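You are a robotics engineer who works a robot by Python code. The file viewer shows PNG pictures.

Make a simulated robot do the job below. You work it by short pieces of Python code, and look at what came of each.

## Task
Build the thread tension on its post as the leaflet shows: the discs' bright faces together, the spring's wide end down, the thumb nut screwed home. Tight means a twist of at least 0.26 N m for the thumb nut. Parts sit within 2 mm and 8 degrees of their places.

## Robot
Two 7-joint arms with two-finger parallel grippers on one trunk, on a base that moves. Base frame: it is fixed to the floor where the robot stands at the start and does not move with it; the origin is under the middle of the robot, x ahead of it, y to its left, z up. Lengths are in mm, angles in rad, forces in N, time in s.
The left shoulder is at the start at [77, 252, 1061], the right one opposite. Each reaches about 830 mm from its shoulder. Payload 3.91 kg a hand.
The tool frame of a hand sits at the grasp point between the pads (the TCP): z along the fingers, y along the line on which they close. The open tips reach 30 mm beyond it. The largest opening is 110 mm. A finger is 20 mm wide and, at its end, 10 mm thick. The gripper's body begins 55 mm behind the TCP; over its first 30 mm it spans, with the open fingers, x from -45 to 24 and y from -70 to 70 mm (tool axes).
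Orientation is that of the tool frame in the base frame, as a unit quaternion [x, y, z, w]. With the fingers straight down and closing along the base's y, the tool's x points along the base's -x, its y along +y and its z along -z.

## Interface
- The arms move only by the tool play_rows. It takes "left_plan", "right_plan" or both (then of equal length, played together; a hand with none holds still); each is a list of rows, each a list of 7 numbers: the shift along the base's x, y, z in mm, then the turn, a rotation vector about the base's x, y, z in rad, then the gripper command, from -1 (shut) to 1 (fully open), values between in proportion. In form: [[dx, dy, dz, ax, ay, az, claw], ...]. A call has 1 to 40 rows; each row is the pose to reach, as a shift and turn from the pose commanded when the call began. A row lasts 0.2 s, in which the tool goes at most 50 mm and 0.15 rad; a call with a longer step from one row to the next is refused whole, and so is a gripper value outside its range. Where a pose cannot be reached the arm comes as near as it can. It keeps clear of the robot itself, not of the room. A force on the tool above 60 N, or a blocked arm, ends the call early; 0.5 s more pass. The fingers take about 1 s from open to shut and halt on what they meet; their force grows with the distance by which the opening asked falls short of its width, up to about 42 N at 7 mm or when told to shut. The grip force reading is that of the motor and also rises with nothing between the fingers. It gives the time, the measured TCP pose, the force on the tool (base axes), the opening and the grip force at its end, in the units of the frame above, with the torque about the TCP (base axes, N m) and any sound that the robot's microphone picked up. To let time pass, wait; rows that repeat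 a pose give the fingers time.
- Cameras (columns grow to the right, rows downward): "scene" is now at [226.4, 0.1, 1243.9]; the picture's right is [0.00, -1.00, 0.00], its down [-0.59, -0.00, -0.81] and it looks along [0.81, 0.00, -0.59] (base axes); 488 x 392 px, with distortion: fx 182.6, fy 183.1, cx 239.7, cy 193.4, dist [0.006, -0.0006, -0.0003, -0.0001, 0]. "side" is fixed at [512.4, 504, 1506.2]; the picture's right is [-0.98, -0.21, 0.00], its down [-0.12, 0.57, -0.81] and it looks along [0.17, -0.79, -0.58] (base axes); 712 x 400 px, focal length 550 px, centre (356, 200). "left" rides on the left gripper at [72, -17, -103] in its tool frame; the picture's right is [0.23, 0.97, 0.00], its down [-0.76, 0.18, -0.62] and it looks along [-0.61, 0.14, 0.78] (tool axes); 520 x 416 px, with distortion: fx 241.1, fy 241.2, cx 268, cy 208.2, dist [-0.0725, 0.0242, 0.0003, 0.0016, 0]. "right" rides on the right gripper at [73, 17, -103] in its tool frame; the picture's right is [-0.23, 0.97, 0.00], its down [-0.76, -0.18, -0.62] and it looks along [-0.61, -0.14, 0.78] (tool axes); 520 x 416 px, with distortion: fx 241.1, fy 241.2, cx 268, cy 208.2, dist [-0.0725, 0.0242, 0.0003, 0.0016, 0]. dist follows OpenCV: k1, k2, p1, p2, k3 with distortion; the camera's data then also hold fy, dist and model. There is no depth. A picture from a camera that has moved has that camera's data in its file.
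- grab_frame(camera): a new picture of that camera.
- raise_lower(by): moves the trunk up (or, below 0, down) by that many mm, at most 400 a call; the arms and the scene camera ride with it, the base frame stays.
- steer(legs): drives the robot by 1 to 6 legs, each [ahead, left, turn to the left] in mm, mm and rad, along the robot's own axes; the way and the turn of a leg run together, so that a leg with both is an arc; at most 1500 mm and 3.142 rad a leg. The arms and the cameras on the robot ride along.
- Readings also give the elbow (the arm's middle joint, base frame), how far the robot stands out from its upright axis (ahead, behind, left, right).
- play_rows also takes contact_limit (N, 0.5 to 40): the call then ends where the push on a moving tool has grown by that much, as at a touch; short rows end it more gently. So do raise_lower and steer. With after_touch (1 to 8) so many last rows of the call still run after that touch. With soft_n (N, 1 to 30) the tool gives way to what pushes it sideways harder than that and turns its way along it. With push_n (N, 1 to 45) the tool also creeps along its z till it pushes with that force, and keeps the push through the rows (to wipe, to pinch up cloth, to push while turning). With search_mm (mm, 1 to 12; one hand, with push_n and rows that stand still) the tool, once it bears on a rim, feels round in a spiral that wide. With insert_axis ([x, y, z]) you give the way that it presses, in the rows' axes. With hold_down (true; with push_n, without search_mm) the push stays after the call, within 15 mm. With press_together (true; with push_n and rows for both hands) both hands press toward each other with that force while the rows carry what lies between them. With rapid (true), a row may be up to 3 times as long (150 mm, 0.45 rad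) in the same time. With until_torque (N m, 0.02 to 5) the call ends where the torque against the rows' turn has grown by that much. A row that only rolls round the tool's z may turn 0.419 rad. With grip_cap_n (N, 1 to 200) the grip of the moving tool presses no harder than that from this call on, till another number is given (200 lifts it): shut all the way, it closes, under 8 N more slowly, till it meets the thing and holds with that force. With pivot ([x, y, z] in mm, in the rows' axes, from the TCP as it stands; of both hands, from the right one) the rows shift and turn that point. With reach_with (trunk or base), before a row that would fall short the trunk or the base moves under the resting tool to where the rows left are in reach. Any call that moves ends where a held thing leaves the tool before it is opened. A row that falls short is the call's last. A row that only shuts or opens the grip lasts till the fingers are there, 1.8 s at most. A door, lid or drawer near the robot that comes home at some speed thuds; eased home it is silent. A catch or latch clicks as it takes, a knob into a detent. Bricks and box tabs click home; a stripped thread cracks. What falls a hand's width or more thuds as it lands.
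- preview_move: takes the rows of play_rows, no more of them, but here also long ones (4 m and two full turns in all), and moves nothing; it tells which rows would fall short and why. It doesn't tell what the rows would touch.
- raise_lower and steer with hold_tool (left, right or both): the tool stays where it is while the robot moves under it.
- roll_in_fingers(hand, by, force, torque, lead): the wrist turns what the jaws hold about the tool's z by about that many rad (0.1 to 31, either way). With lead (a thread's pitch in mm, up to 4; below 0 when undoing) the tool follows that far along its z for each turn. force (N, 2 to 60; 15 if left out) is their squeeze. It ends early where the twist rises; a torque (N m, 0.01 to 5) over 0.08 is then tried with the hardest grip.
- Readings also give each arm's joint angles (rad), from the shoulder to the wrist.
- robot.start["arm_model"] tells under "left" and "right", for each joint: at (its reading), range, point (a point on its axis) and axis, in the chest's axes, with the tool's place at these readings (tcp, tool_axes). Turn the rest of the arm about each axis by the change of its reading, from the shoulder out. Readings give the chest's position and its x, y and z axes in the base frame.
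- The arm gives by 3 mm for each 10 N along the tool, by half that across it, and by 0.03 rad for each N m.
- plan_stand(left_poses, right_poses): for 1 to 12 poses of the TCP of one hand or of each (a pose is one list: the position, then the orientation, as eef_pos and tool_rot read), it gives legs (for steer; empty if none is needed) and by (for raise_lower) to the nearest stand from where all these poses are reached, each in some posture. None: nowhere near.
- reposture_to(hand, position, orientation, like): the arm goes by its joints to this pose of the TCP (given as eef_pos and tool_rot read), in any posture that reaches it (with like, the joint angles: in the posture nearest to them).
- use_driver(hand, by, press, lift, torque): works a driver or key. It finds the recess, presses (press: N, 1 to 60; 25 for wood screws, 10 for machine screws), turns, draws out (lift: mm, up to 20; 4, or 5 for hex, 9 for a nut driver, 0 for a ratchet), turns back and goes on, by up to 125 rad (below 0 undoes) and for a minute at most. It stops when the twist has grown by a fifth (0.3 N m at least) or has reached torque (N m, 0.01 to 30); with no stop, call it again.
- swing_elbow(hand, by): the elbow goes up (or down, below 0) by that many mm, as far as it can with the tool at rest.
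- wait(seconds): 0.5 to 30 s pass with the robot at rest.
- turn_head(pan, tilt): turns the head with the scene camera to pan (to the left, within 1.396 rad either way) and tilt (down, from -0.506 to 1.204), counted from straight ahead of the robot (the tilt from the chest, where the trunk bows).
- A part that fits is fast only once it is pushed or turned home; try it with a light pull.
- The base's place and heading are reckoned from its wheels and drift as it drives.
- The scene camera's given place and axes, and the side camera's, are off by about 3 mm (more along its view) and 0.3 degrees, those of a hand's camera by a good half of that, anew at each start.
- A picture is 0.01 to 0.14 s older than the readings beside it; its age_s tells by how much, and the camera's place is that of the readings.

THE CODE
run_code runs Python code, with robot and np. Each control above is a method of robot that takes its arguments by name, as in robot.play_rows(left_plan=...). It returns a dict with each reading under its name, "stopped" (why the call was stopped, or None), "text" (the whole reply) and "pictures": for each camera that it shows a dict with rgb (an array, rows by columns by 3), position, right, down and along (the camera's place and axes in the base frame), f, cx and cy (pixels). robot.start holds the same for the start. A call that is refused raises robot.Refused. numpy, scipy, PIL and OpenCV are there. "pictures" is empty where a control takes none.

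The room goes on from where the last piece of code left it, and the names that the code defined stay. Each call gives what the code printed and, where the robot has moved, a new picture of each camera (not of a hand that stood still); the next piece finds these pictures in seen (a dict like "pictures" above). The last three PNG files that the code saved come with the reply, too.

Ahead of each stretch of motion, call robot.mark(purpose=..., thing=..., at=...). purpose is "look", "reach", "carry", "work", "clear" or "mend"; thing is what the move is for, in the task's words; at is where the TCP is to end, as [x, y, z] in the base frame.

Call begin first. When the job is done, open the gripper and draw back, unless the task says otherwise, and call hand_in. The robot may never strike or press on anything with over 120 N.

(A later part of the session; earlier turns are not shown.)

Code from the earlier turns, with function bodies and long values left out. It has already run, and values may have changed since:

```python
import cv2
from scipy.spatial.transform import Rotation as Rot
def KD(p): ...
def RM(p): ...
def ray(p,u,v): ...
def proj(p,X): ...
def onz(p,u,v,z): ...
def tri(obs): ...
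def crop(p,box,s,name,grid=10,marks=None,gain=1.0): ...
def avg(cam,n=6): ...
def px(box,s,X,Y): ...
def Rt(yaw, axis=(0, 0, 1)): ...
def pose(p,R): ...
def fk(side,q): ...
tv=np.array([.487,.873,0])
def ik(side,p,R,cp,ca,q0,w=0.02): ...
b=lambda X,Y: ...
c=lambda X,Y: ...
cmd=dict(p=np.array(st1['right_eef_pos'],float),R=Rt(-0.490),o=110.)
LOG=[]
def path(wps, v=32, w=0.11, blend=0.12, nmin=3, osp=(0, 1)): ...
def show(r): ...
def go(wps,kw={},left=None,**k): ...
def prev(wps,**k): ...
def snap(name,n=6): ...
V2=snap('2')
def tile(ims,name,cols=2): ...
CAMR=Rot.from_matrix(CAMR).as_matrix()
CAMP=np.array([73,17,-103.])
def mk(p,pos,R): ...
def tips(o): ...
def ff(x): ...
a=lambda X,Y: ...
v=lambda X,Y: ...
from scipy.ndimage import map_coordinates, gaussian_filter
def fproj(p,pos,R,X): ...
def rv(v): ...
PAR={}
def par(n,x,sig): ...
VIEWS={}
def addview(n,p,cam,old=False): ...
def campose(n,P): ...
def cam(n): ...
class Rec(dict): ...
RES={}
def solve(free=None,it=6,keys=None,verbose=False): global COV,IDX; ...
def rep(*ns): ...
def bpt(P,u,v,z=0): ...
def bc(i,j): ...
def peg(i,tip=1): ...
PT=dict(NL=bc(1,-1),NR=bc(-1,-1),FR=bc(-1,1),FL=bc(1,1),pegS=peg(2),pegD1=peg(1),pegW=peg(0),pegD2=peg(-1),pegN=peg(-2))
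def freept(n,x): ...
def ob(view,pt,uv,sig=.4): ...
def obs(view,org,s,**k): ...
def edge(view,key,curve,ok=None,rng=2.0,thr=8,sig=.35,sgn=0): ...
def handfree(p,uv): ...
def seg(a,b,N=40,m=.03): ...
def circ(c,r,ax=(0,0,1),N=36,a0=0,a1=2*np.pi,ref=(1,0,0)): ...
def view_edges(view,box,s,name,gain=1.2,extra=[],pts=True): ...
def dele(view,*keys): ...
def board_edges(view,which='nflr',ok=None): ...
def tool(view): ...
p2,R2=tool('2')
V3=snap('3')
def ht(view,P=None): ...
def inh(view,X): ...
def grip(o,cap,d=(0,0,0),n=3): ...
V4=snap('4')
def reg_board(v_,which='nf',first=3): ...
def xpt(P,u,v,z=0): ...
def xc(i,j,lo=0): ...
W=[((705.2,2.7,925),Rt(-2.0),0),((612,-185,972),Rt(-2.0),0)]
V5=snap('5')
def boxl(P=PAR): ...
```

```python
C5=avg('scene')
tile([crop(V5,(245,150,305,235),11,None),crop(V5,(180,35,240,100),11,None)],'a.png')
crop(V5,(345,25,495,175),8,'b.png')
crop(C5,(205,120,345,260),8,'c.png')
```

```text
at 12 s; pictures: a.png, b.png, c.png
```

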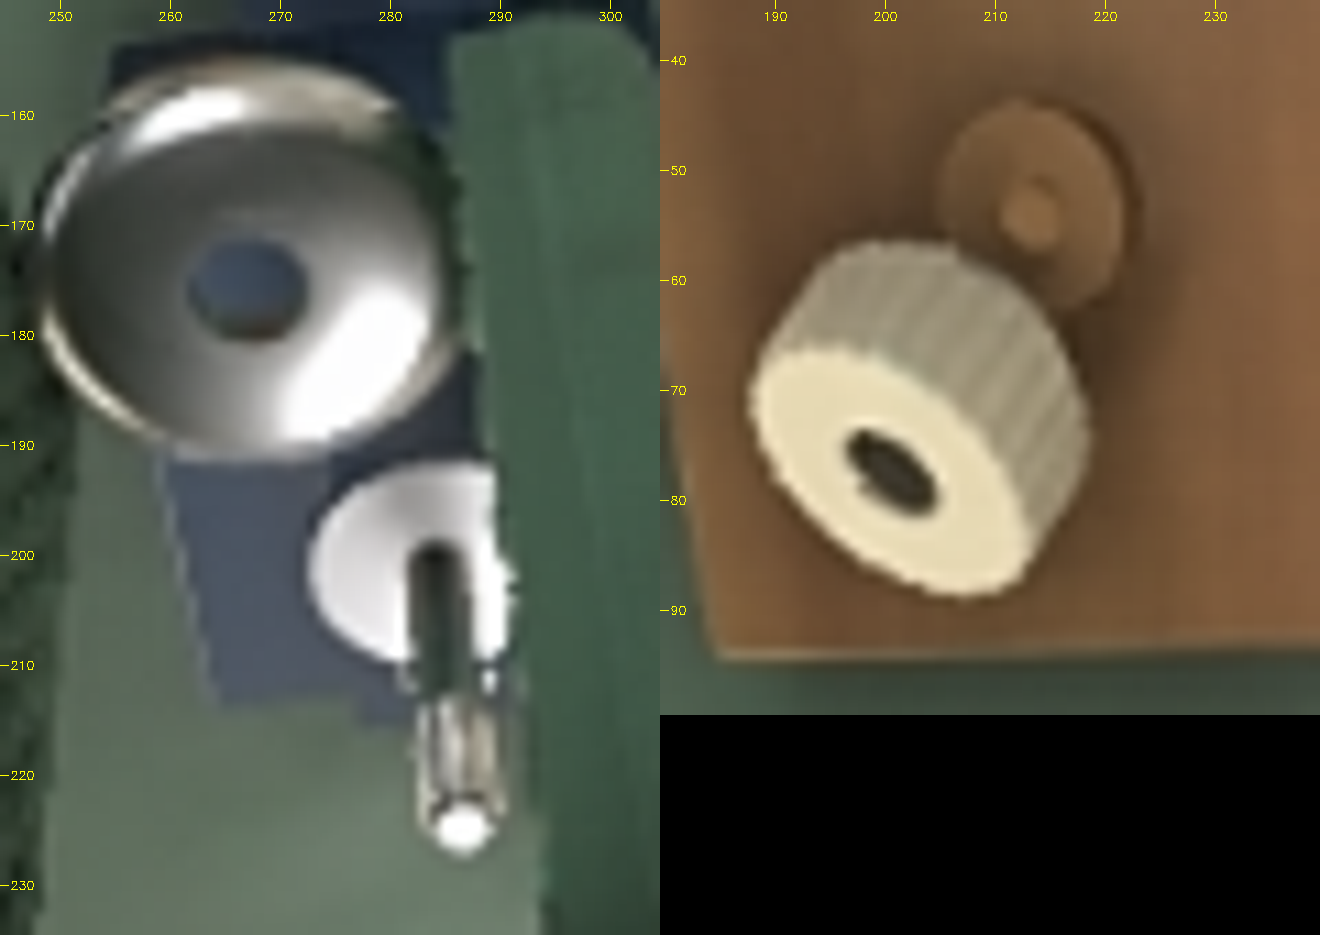

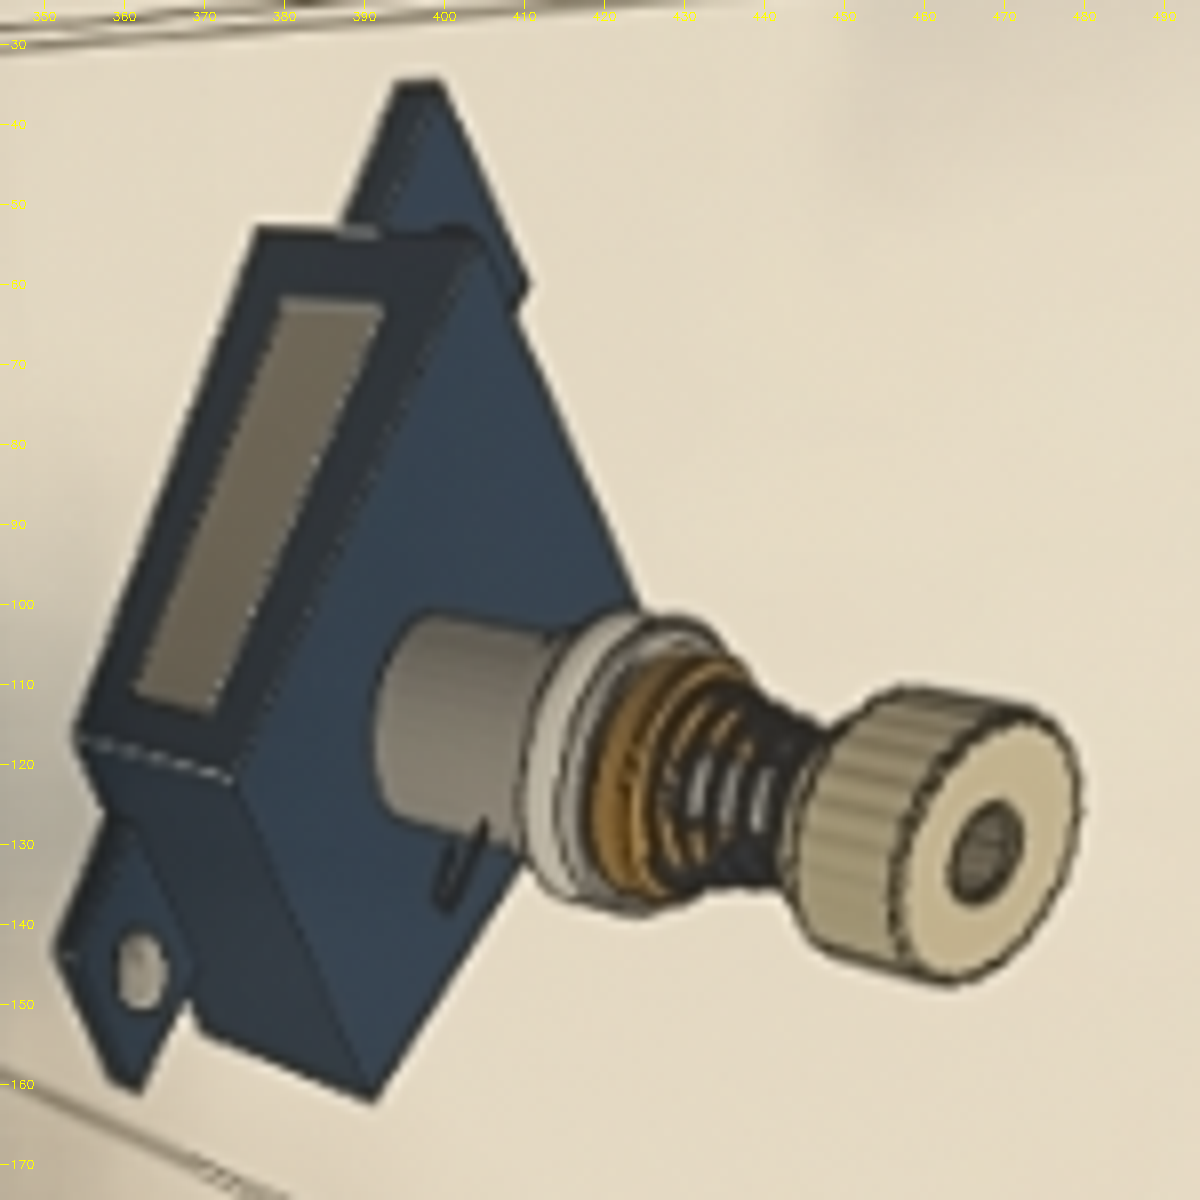

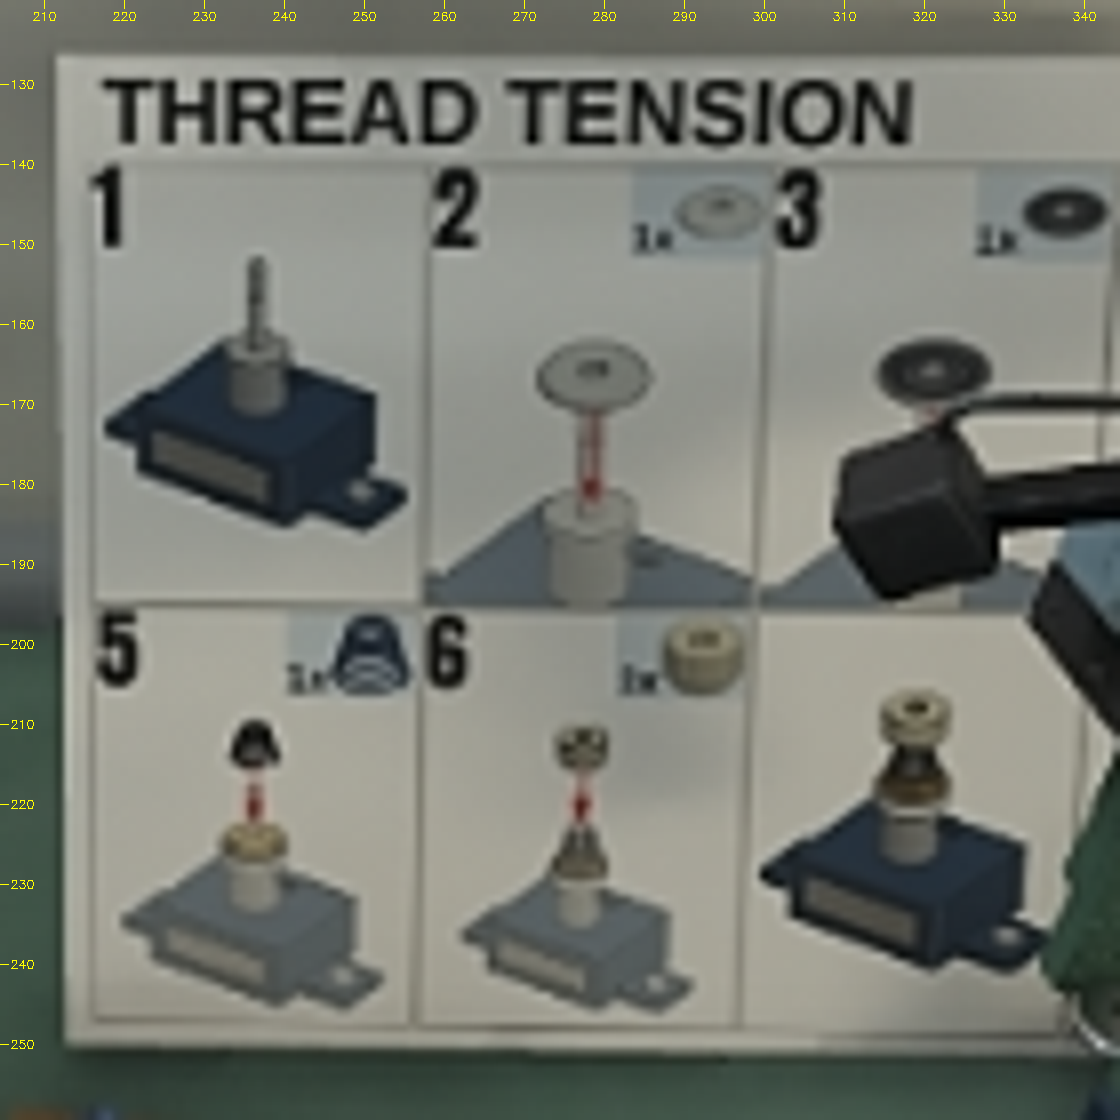

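```python
freept('ls7',(640,-240,874));freept('ln7',(670,-220,930));freept('lj4',(645,-245,862))
par('ear',[52,12,3],[5,3,2])
PT.update(eN=lambda P:xpt(P,P['ear'][0],-P['ear'][1],P['tab'][0]+P['ear'][2]-P['box'][5]),eF=lambda P:xpt(P,P['ear'][0],P['ear'][1],P['tab'][0]+P['ear'][2]-P['box'][5]))
obs('5',(245,150),11,tip=(463,829),xNR=(217,708),yNL=(110,47))
obs('5',(180,35),11,nut=(892-660,474),pegN=(1030-660,217))
obs('5',(180,0),5,scr=(488,708),eN=(421,661),eF=(545,645),lj4=(783,776))
obs('5',(345,25),8,ls7=(142,972),ln7=(985,853))
obs('1',(170,110),5,ls7=(273,673),eN=(240,393),eF=(261,455))
obs('C2',(260,240),10,eN=(753,363),eF=(710,263))
solve();reg_board('5','nfr',1.5)
edge('5','boss',lambda P:circ(P['post'][:3],P['post'][3]),ok=lambda uv:(uv[:,0]<280)|((uv[:,0]<288)&(uv[:,1]<200)),rng=1.5)
solve(verbose=True);rep('box','post','tab','board','ear','m_right')
# held disc in the hand frame
VIEWS['H']=dict(p=V5,cam='H',old=0,pos=CAMP,R=CAMR);par('v_H',np.zeros(6),1e-4);par('m_H',np.zeros(6),1e-4)
par('h',[0,-.5,21.8,0,0],[3,3,.3,3,3])
def hax(P): a=np.array([P['h'][3]/100,P['h'][4]/100,-1]);return a/np.linalg.norm(a)
for it in range(2):
    edge('H','h',lambda P:circ(P['h'][:3],3.3,hax(P),N=20),rng=1.5,thr=5)
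    edge('H','o',lambda P:circ(P['h'][:3]-hax(P)*1.8,12.1,hax(P)),rng=1.5,ok=lambda uv:uv[:,1]>180)
    solve(free=['h'],keys=lambda k:k[1]=='H')
rep('h');dele('H','h','o');print(ht('5')[0]-cmd['p'])
def outh(view,x):
    p,R=ht(view);return p+R@x
dnow=outh('5',PAR['h'][:3]);print(dnow)
tgt=cmd['p']+PT['tip'](PAR)+[0,0,25]-dnow
r=go([(tgt,Rt(-2.0),0)],v=22)
V6=snap('6');addview('6',V6,'right')
view_edges('6',(180,0,360,260),5,'a.png',extra=boxl())
```

```text
cost 319.83521900040705
box [ 587.8  -242.06  105.68   59.22   48.62  874.67] +- [0.64 0.72 0.5  0.44 0.48 1.47]
post [ 587.56 -242.    895.24   10.62  927.28    2.5 ] +- [0.66 0.92 1.61 0.22 1.55 1.  ]
tab [851.21] +- [1.53]
board [675.51 -37.03  91.67 260.68  59.75 859.24] +- [0.53 0.54 0.18 0.59 0.16 1.41]
ear [52.49 11.68  2.31] +- [0.43 0.22 0.77]
m_right [ 0.21 -1.5   0.12  0.11  0.25 -0.09] +- [0.67 1.01 0.99 0.15 0.18 0.17]
h [-0.01 -0.47 21.79 -0.18 -4.02] +- [0.19 0.08 0.3  1.39 1.87]
[-0.498 -0.818 -0.92 ]
[ 611.207 -185.655  949.288]
t 13.3 stopped None pos [588.4, -241.0, 975.6] cmd [ 588.35  -241.342  974.996] drot [-0.002 -0.004 -0.001] F [-0.2, -1.0, 0.1] T [0.01, 0.03, -0.01] open 24.2 grip 9.2
  > right joints allow a turn about the tool's z of: [3.665, -2.443]
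at 13 s; pictures: scene, right, side, a.png
```

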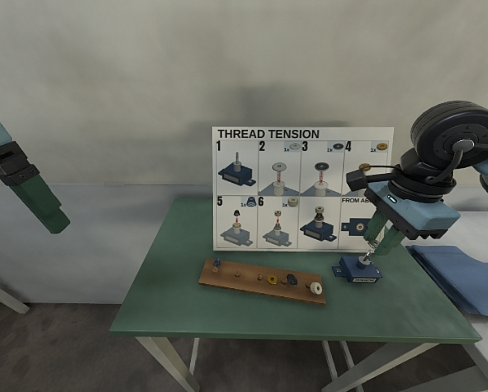

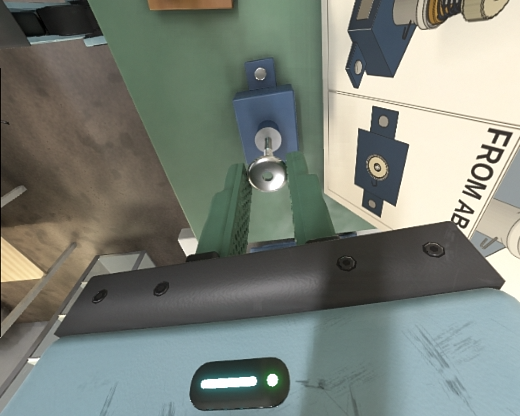

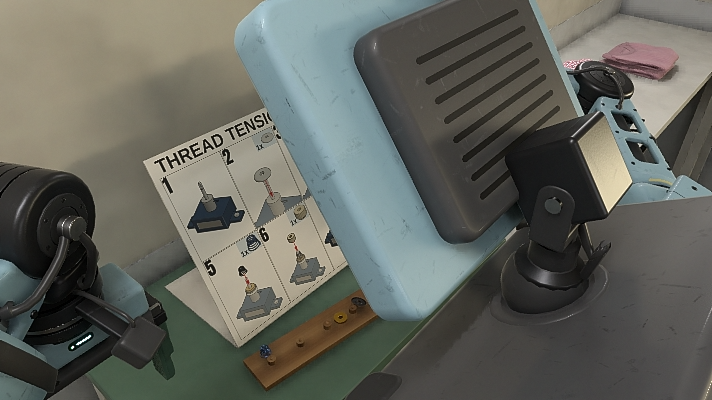

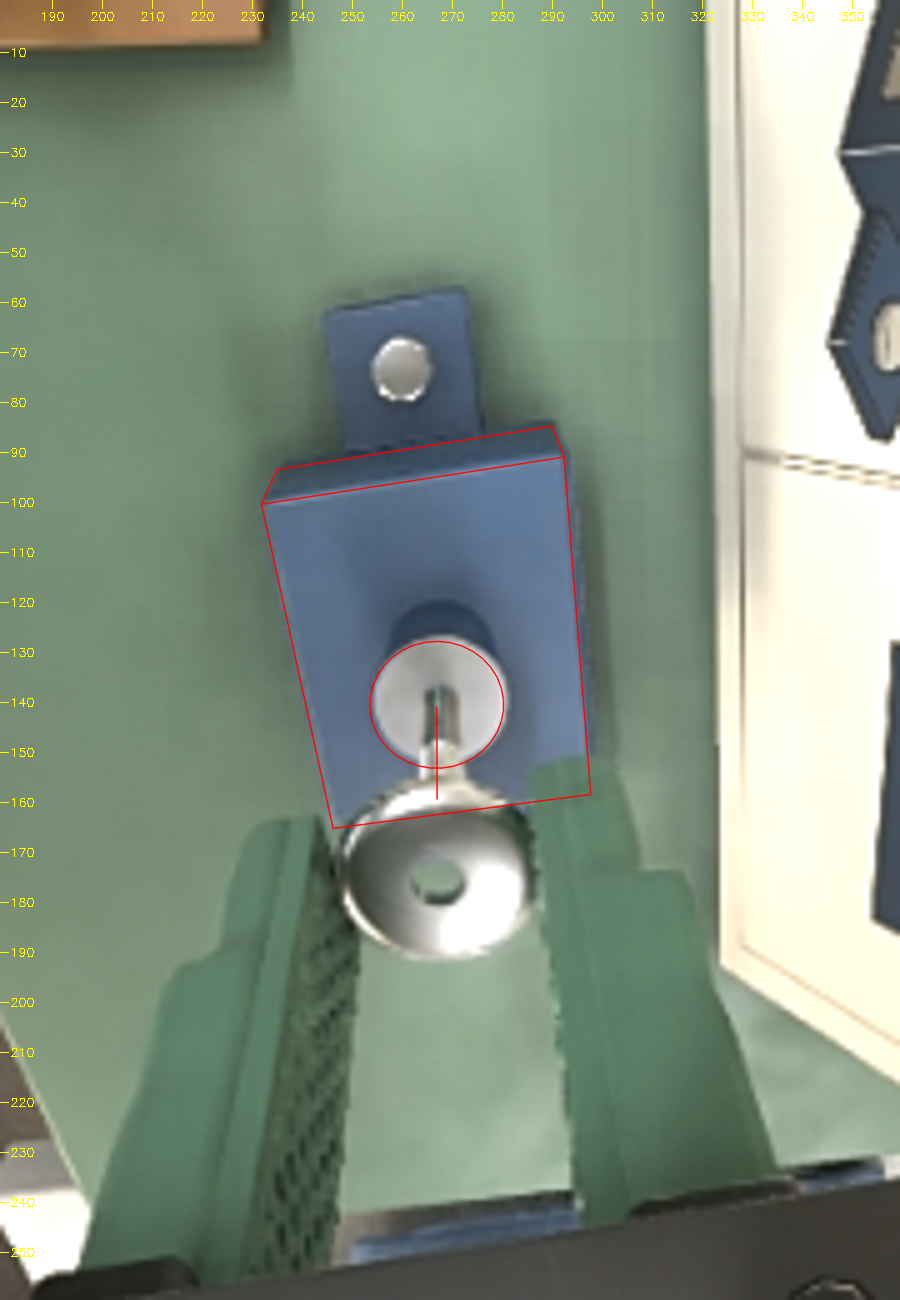

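```python
par('leaf',[-51,52,0],[5,8,20])  # heading*100, lean*100, offset
LP0=np.array([700,-150,861.])
def lplane(P):
    a_,b_,d=P['leaf'];a_/=100;b_/=100;n=np.array([np.cos(a_)*np.cos(b_),np.sin(a_)*np.cos(b_),-np.sin(b_)]);return n,n@LP0+d
RES[('c','-','leaf')]=(lambda P:np.array([lplane(P)[0]@P['p_'+k]-lplane(P)[1] for k in ('lbl','lj','ls5','lj2','ls6','ls7','ln7','lj4','lbr')]),.5,5)
def und(p,uv):
    K,D=KD(p);x=cv2.undistortPointsIter(np.asarray(uv,float).reshape(-1,1,2),K,D,None,None,(3,20,1e-8))[:,0];return np.c_[x,np.ones(len(x))]
def toleaf(view,d,P):
    pos,R=campose(view,P);n,o=lplane(P);D=d@R.T;return pos+D*((o-n@pos)/(D@n))[:,None]
GU=np.stack(np.meshgrid(np.arange(520),np.arange(416)),-1).reshape(-1,2).astype(float);GD=und(V2,GU)
def gray(p): return np.asarray(p['rgb'],np.float32).mean(2)
def leafmatch(A,B,maxd=5):
    pa,pb=VIEWS[A]['p'],VIEWS[B]['p']
    X=toleaf(B,GD,PAR);ua=fproj(pa,*campose(A,PAR),X);posA,RA=campose(A,PAR);cz=(X-posA)@RA
    ok=(X[:,2]>855)&(X[:,2]<1100)&(X@tv>-15)&(X@tv<405)&(ua[:,0]>3)&(ua[:,0]<516)&(ua[:,1]>2)&(ua[:,1]<413)&(cz[:,2]>20)
    ua=np.nan_to_num(np.clip(ua,-5,600));ok&=handfree(pb,GU)&handfree(pa,ua)
    wa=cv2.remap(gray(pa),ua[:,0].reshape(416,520).astype(np.float32),ua[:,1].reshape(416,520).astype(np.float32),cv2.INTER_CUBIC);gb=gray(pb)
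    m=cv2.erode(ok.reshape(416,520).astype(np.uint8),np.ones((15,15),np.uint8),borderValue=0)
    if m.sum()<200: return 0
    wa*=gb[m>0].mean()/wa[m>0].mean()
    u8=lambda g:np.clip(gaussian_filter(g,.7),0,255).astype(np.uint8)
    f=cv2.goodFeaturesToTrack(u8(wa),50,.06,8,mask=m,blockSize=7)
    if f is None: return 0
    g,st,er=cv2.calcOpticalFlowPyrLK(u8(wa),u8(gb),f,None,winSize=(15,15),maxLevel=1)
    k=(st[:,0]==1)&(np.linalg.norm((g-f)[:,0],axis=1)<maxd)&(er[:,0]<12)
    if k.sum()<3: return 0
    f=f[k,0];g=g[k,0].astype(float);da=und(pa,fproj(pa,*campose(A,PAR),toleaf(B,und(pb,f),PAR)))
    RES[('l',B,A)]=(lambda P:(fproj(pb,*campose(B,P),toleaf(A,da,P))-g).ravel(),.45,.7)
    return int(k.sum())
obs('6',(180,0),5,scr=(402,369),eN=(324,312),eF=(466,289),lj4=(745,454),lbr=(720,966))
dele('C2','lbr');dele('S0','lbr')
solve();rep('leaf')
def nothold(R=24,c=(267,175)): return lambda uv:np.linalg.norm(uv-c,axis=1)>R
def reg_box(v_,first=3,boss=True,ok=nothold(),refs=('6',)):
    for it in range(3):
        g=first if it==0 else 1.3
        for A in refs:
            if A!=v_: leafmatch(A,v_,maxd=8 if it==0 else 3)
        if it==0 and refs and refs[0]!=v_: solve(free=['v_'+v_],it=5,keys=lambda k:k[1]==v_)
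        edge(v_,'xn',seg(PT['xNL'],PT['xNR'],24),ok=ok,rng=g);edge(v_,'xf',seg(PT['xFL'],PT['xFR'],24),ok=ok,rng=g)
        edge(v_,'xl',seg(PT['xNL'],PT['xFL'],20,.08),ok=ok,rng=g);edge(v_,'el',seg(PT['eN'],PT['eF'],10,.15),ok=ok,rng=g)
        if boss: edge(v_,'boss',lambda P:circ(P['post'][:3],P['post'][3]),ok=lambda uv:ok(uv)&~((abs(uv[:,0]-267)<7)&(uv[:,1]>uv[:,1].mean())),rng=g)
        solve(free=['v_'+v_],it=4,keys=lambda k:k[1]==v_)
reg_box('6',2)
for it in range(2):
    print([leafmatch(*x) for x in (('5','6'),('2','3'),('3','4'),('2','1'),('5','1'))]);solve(verbose=True)
reg_box('6',1.3);solve(verbose=True)
rep('leaf','box','post','tab','board','ear','m_right','v_5','v_6','p_d1')
print({k[1:]:round(float(np.std(f(PAR))),2) for k,(f,_,_) in RES.items() if k[0]=='l'})
print(inh('4',PAR['p_d1']),outh('6',PAR['h'][:3])-PT['tip'](PAR),ht('6')[0]-cmd['p'])
view_edges('6',(210,50,330,200),8,'a.png')
```

```text
leaf [-51.23  52.74   1.15] +- [0.61 3.77 1.12]
[16, 30, 28, 0, 3]
cost 383.56454627298405
[16, 30, 29, 0, 0]
cost 384.86507183995207
cost 384.29446936982447
leaf [-51.32  52.5    1.23] +- [0.34 0.58 0.95]
box [ 587.66 -241.53  105.42   59.09   48.23  875.45] +- [0.56 0.62 0.28 0.4  0.18 1.39]
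post [ 588.08 -241.75  895.79   10.57  927.81    2.5 ] +- [0.57 0.65 1.41 0.06 1.39 1.  ]
tab [851.87] +- [1.43]
board [675.51 -37.11  91.71 260.55  59.74 859.35] +- [0.52 0.53 0.16 0.49 0.14 1.35]
ear [51.82 11.68  1.61] +- [0.27 0.17 0.65]
m_right [ 0.27 -1.32  0.19  0.14  0.25 -0.19] +- [0.63 0.96 0.99 0.15 0.17 0.16]
v_5 [ 0.25 -0.11 -0.56 -0.09 -0.01 -0.15] +- [0.37 0.38 0.3  0.14 0.14 0.12]
v_6 [-0.42 -0.05 -0.14  0.04  0.01 -0.03] +- [0.41 0.41 0.34 0.15 0.15 0.14]
p_d1 [705.06   2.45 871.1 ] +- [0.57 0.59 1.38]
{('6', '5'): 0.15, ('3', '2'): 0.78, ('4', '3'): 0.1, ('1', '5'): 0.35}
[-0.065 -1.403 21.889] [ 0.141  0.836 24.67 ] [ 0.197  0.224 -0.711]
at 13 s; pictures: a.png
```

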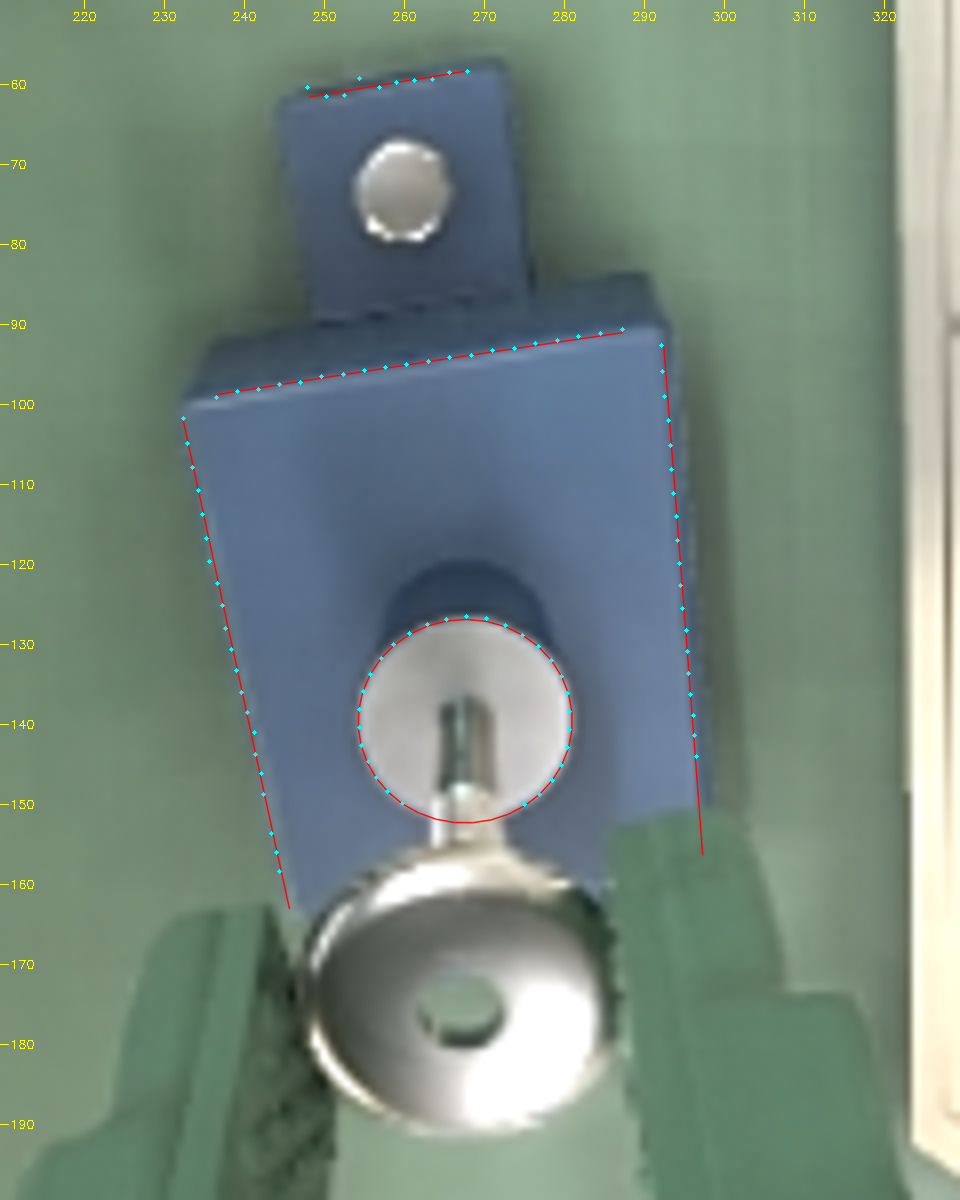

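```python
tgt=cmd['p']+PT['tip'](PAR)+[0,0,7]-outh('6',PAR['h'][:3])
r=go([(tgt,Rt(-2.0),0)],v=7)
V7=snap('7');addview('7',V7,'right');reg_box('7');solve(verbose=True)
rep('post');print(outh('7',PAR['h'][:3])-PT['tip'](PAR),ht('7')[0]-cmd['p'])
view_edges('7',(210,50,330,200),8,'a.png',extra=[circ(PT['tip'](PAR),1.8)])
```

```text
t 14.4 stopped None pos [587.0, -243.0, 956.2] cmd [ 588.21  -242.178  957.326] drot [-0.001 -0.003 -0.001] F [0.1, -0.5, 0.1] T [-0.01, -0.01, 0.0] open 24.2 grip 8.9
  > right joints allow a turn about the tool's z of: [3.665, -2.443]
cost 405.4758308308961
post [ 588.04 -241.95  895.49   10.58  927.55    2.5 ] +- [0.55 0.61 1.38 0.06 1.37 1.  ]
[-0.24  -0.223  6.596] [-0.057 -0.208 -1.376]
at 14 s; pictures: scene, right, side, a.png
```

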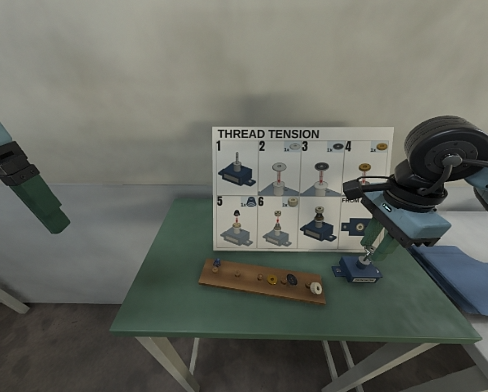

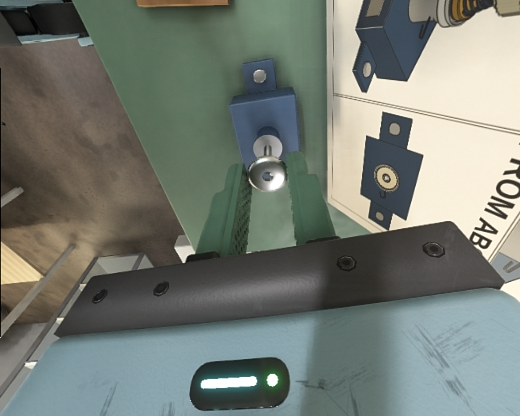

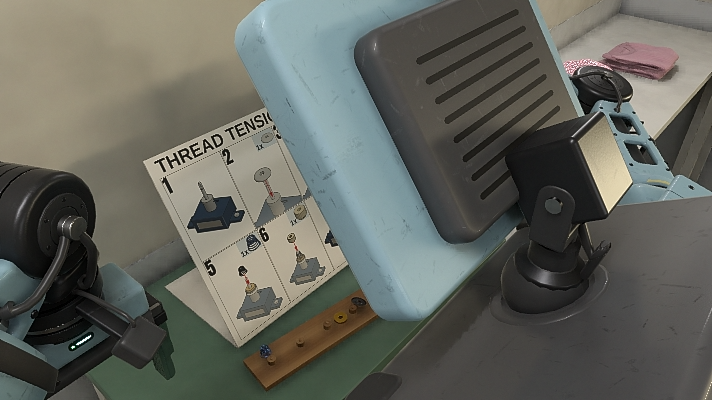

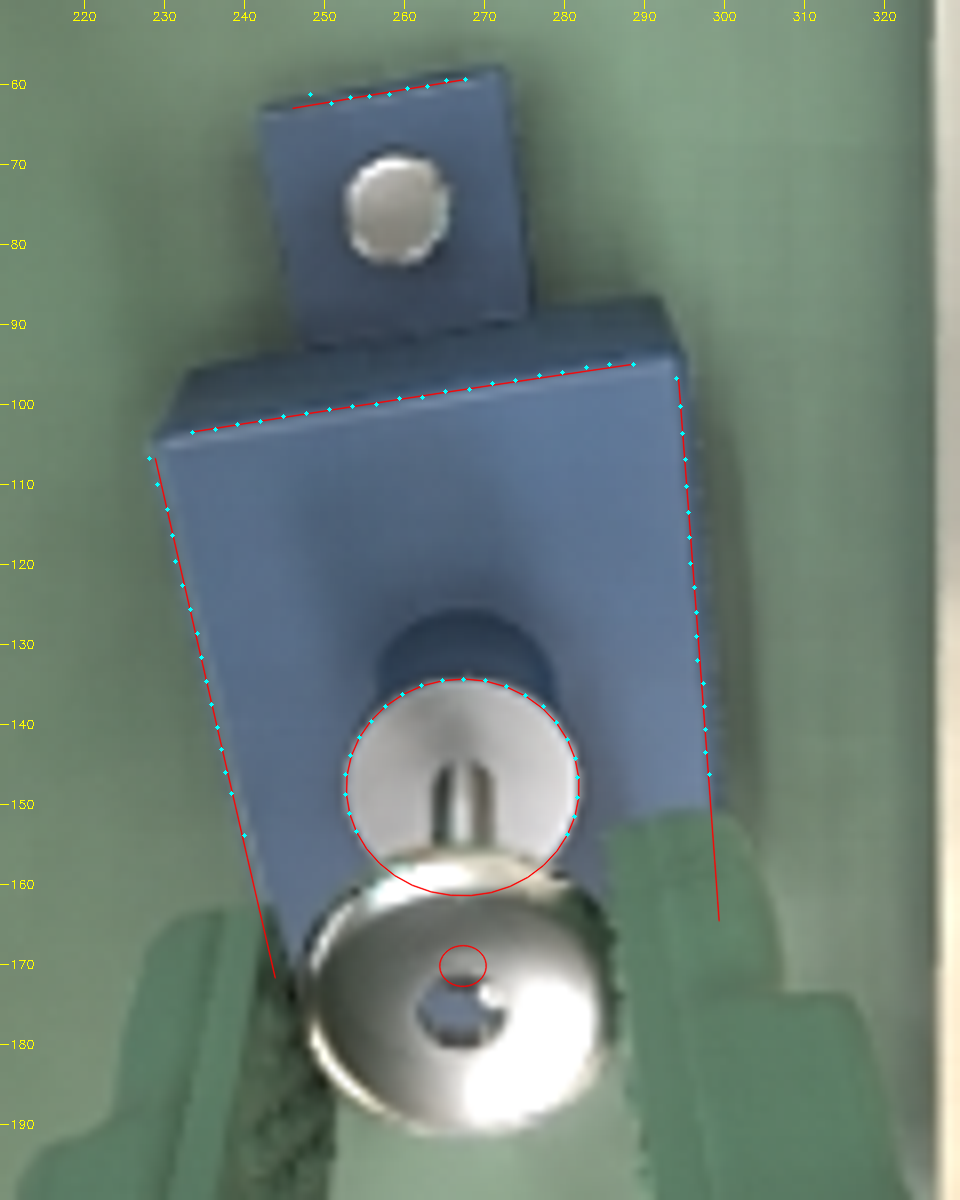

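```python
r=go([(cmd['p']+[.2,.2,-12],Rt(-2.0),0)],v=3.5,kw=dict(contact_limit=3))
V8=snap('8');addview('8',V8,'right');reg_box('8',refs=('7',));solve(verbose=True)
print(outh('8',PAR['h'][:3])-PT['tip'](PAR),ht('8')[0]-cmd['p'])
view_edges('8',(230,120,310,200),10,'a.png',extra=[circ(PT['tip'](PAR),1.8)])
```

```text
t 15.7 stopped None pos [587.9, -242.3, 945.6] cmd [ 588.41  -241.978  945.326] drot [-0.002 -0.004 -0.001] F [-0.1, 0.0, -0.6] T [-0.01, -0.02, 0.05] open 24.2 grip 9.0
  > right joints allow a turn about the tool's z of: [3.665, -2.443]
cost 425.5982623970572
[ 0.064  0.001 -5.337] [ 0.193 -0.048 -1.089]
at 16 s; pictures: scene, right, side, a.png
```

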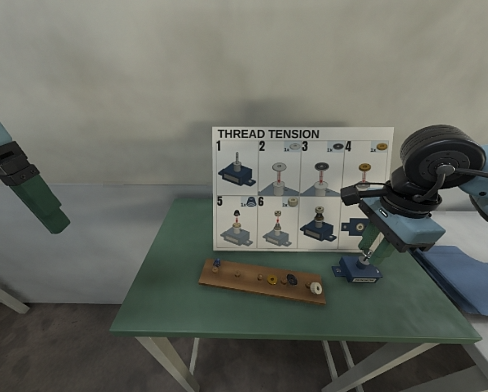

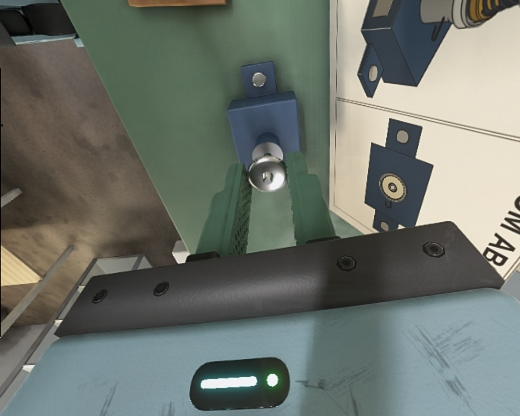

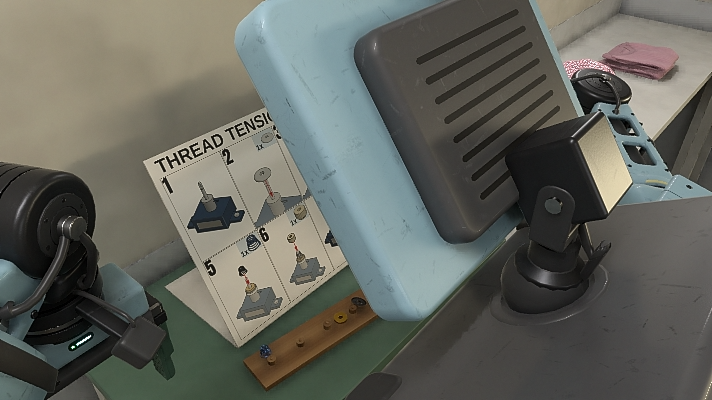

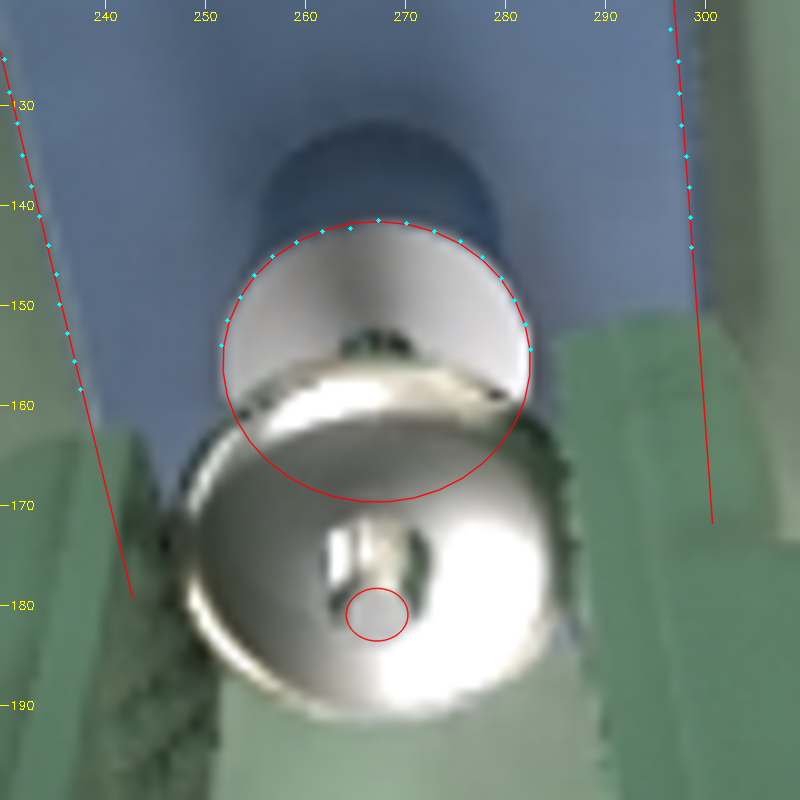

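```python
r=go([(cmd['p']+[0,0,-22],Rt(-2.0),0)],v=5,kw=dict(contact_limit=3))
robot.mark(purpose='clear',thing='bright-faced disc',at=[float(x) for x in cmd['p']])
r=grip(36,10,n=1)
V9=snap('9');addview('9',V9,'right');reg_box('9',refs=('8',),boss=False);solve(verbose=True)
print(outh('9',PAR['h'][:3])-PT['boss'](PAR),ht('9')[0]-cmd['p'])
view_edges('9',(220,120,320,220),8,'a.png',extra=[circ(PT['tip'](PAR),1.8),circ(PT['boss'](PAR)+[0,0,2],12.1)])
# dark disc: centre of the rim plane, tilt vector*100
par('D2',[639,-93,868,-20,-45],[10,10,10,40,40])
def tax(x): 
    t=np.hypot(x[0],x[1])/100;return np.array([x[0]/100*np.sinc(t/np.pi),x[1]/100*np.sinc(t/np.pi),np.cos(t)])
d2rim=lambda P,N=36:circ(P['D2'][:3],12.0,tax(P['D2'][3:]),N=N)
for it in range(4):
    for v_ in ('1','5','L1','S0','C2','2'): edge(v_,'d2',d2rim,rng=2.5 if it==0 and v_ in'15' else 1.3,sig=.5)
    solve(free=['D2'])
rep('D2');print(PT['pegD2'](PAR),PAR['p_d2'])
def around(v_,X,mm=22,S=440,extra=[],gain=1.4):
    c_=cam(v_);u=proj(c_,X);h=int(np.ceil(mm*c_['f']/((X-c_['position'])@c_['along'])));x,y=int(u[0]),int(u[1])
    return view_edges(v_,(x-h,y-h,x+h,y+h),S/(2*h),None,extra=extra,gain=gain,pts=False)
tile([around(v_,PAR['D2'][:3]) for v_ in ('1','5','L1','S0','C2','2')],'b.png',3)
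```

```text
t 16.8 stopped stopped in row 3 (right hand): the force on the tool changed by as much as was asked; the commanded pose now lies on the row's line, as far along as the tool got pos [588.6, -243.4, 941.1] cmd [ 588.6 -243.4  941.1] drot [0. 0. 0.] F [-0.3, 0.2, -0.2] T [0.0, 0.0, 0.01] open 24.2 grip 9.1
  > right joints allow a turn about the tool's z of: [3.665, -2.443]
  > stopped in row 3 (right hand): the force on the tool changed by as much as was asked; the commanded pose now lies on the row's line, as far along as the tool got
t 17.4 stopped None pos [588.6, -243.5, 941.1] cmd [ 588.6 -243.4  941.1] drot [0. 0. 0.] F [-0.1, 0.1, -0.5] T [-0.01, 0.03, 0.0] open 36.1 grip 0.1
  > right joints allow a turn about the tool's z of: [3.665, -2.443]
cost 438.7252705651848
[-0.168 -0.283 23.92 ] [-0.191  0.948  0.211]
D2 [638.92 -93.13 865.56 -15.12 -24.23] +- [0.09 0.11 0.18 1.5  1.22]
[645.053 -77.007 869.61 ] [638.569 -92.262 866.897]
at 17 s; pictures: scene, right, side, a.png, b.png
```

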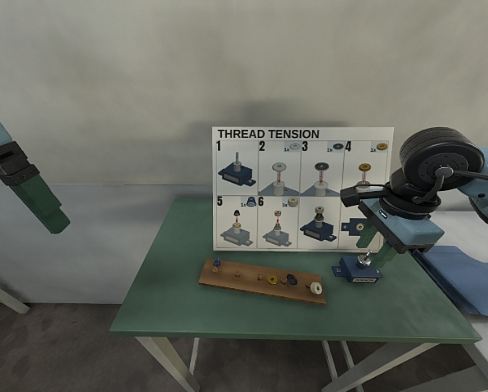

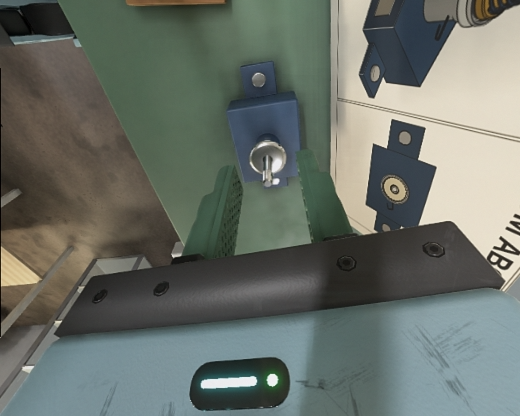

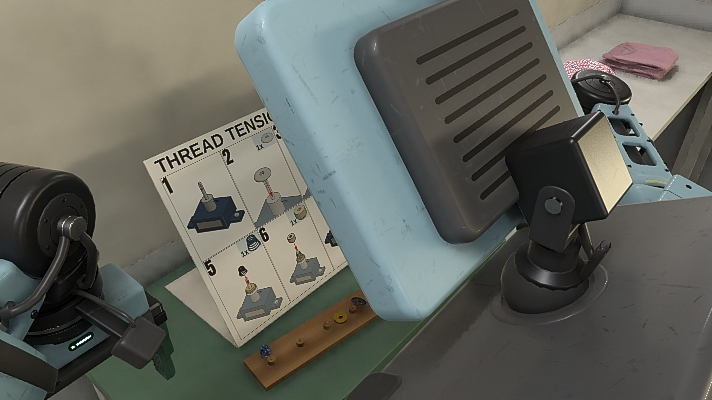

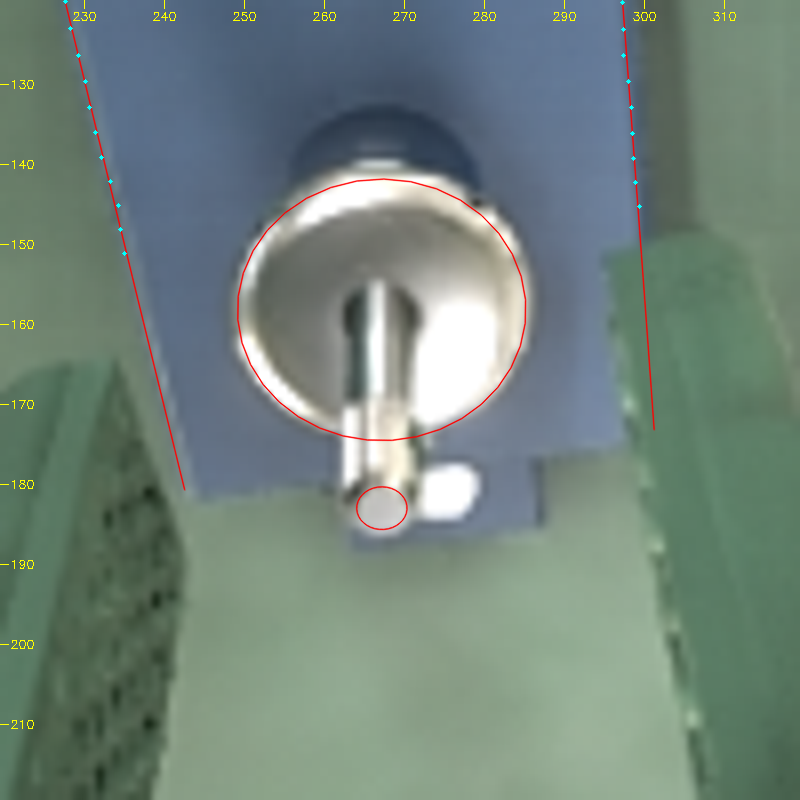

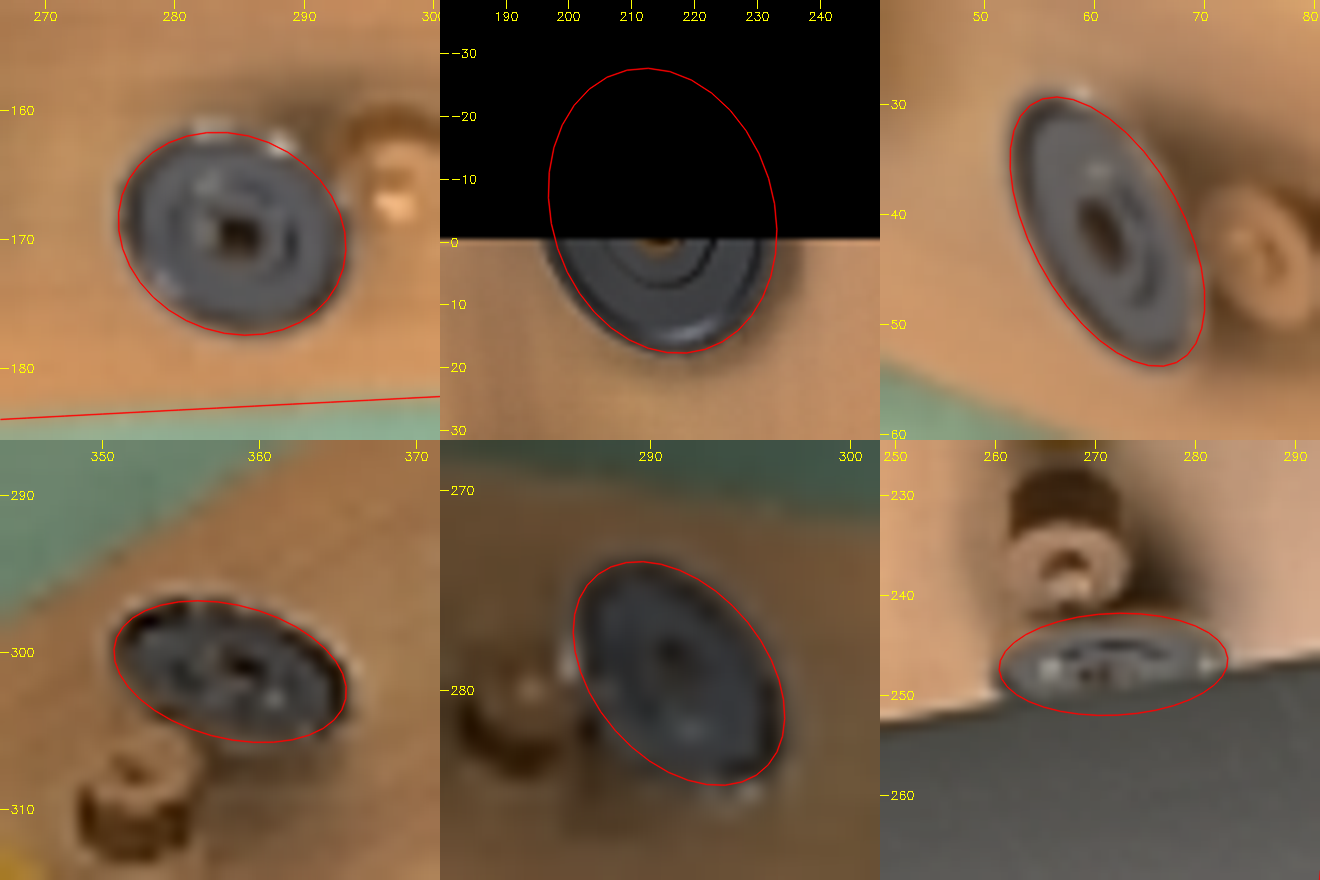

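```python
obs('9',(220,120),8,tip=(382,509));obs('8',(230,120),10,tip=(377,615));solve(free=[n for n in PAR if n!='D2'],keys=lambda k:k[2]!='d2')
cmd['R']=Rt(-2.0);cmd['p']=np.array([588.41,-241.98,ht('9')[0][2]+1.0])
ax=tax([-7.5,-15.8]);Rg=Rt(-2.0,ax)
pg=np.array([638.8,-92.8,866.0])+ax*25
robot.mark(purpose='reach',thing='dark-backed disc',at=[float(x) for x in pg])
W=[((592,-233,966),Rt(-2.0),38),(pg+ax*60,Rg,38),(pg+ax*22,Rg,38)]
prev(W);r=go(W,v=28)
V10=snap('10');addview('10',V10,'right');reg_board('10','nf')
print(leafmatch('2','10'),leafmatch('3','10'),leafmatch('5','10'));solve(free=['v_10'],keys=lambda k:k[1]=='10')
view_edges('10',(190,0,350,260),5,'a.png',extra=[d2rim(PAR),circ(PAR['p_wash'],10.3),circ(peg(0,0)(PAR),6.25),circ(peg(-1,0)(PAR),6.25)])
```

```text
every row is in reach
t 19.8 stopped None pos [635.7, -100.0, 912.7] cmd [ 635.293 -100.188  912.283] drot [0.    0.003 0.002] F [0.1, -0.3, -1.3] T [0.0, -0.02, 0.01] open 36.1 grip 0.0
  > right joints allow a turn about the tool's z of: [3.316, -2.618]
0 0 0
at 20 s; pictures: scene, right, side, a.png
```

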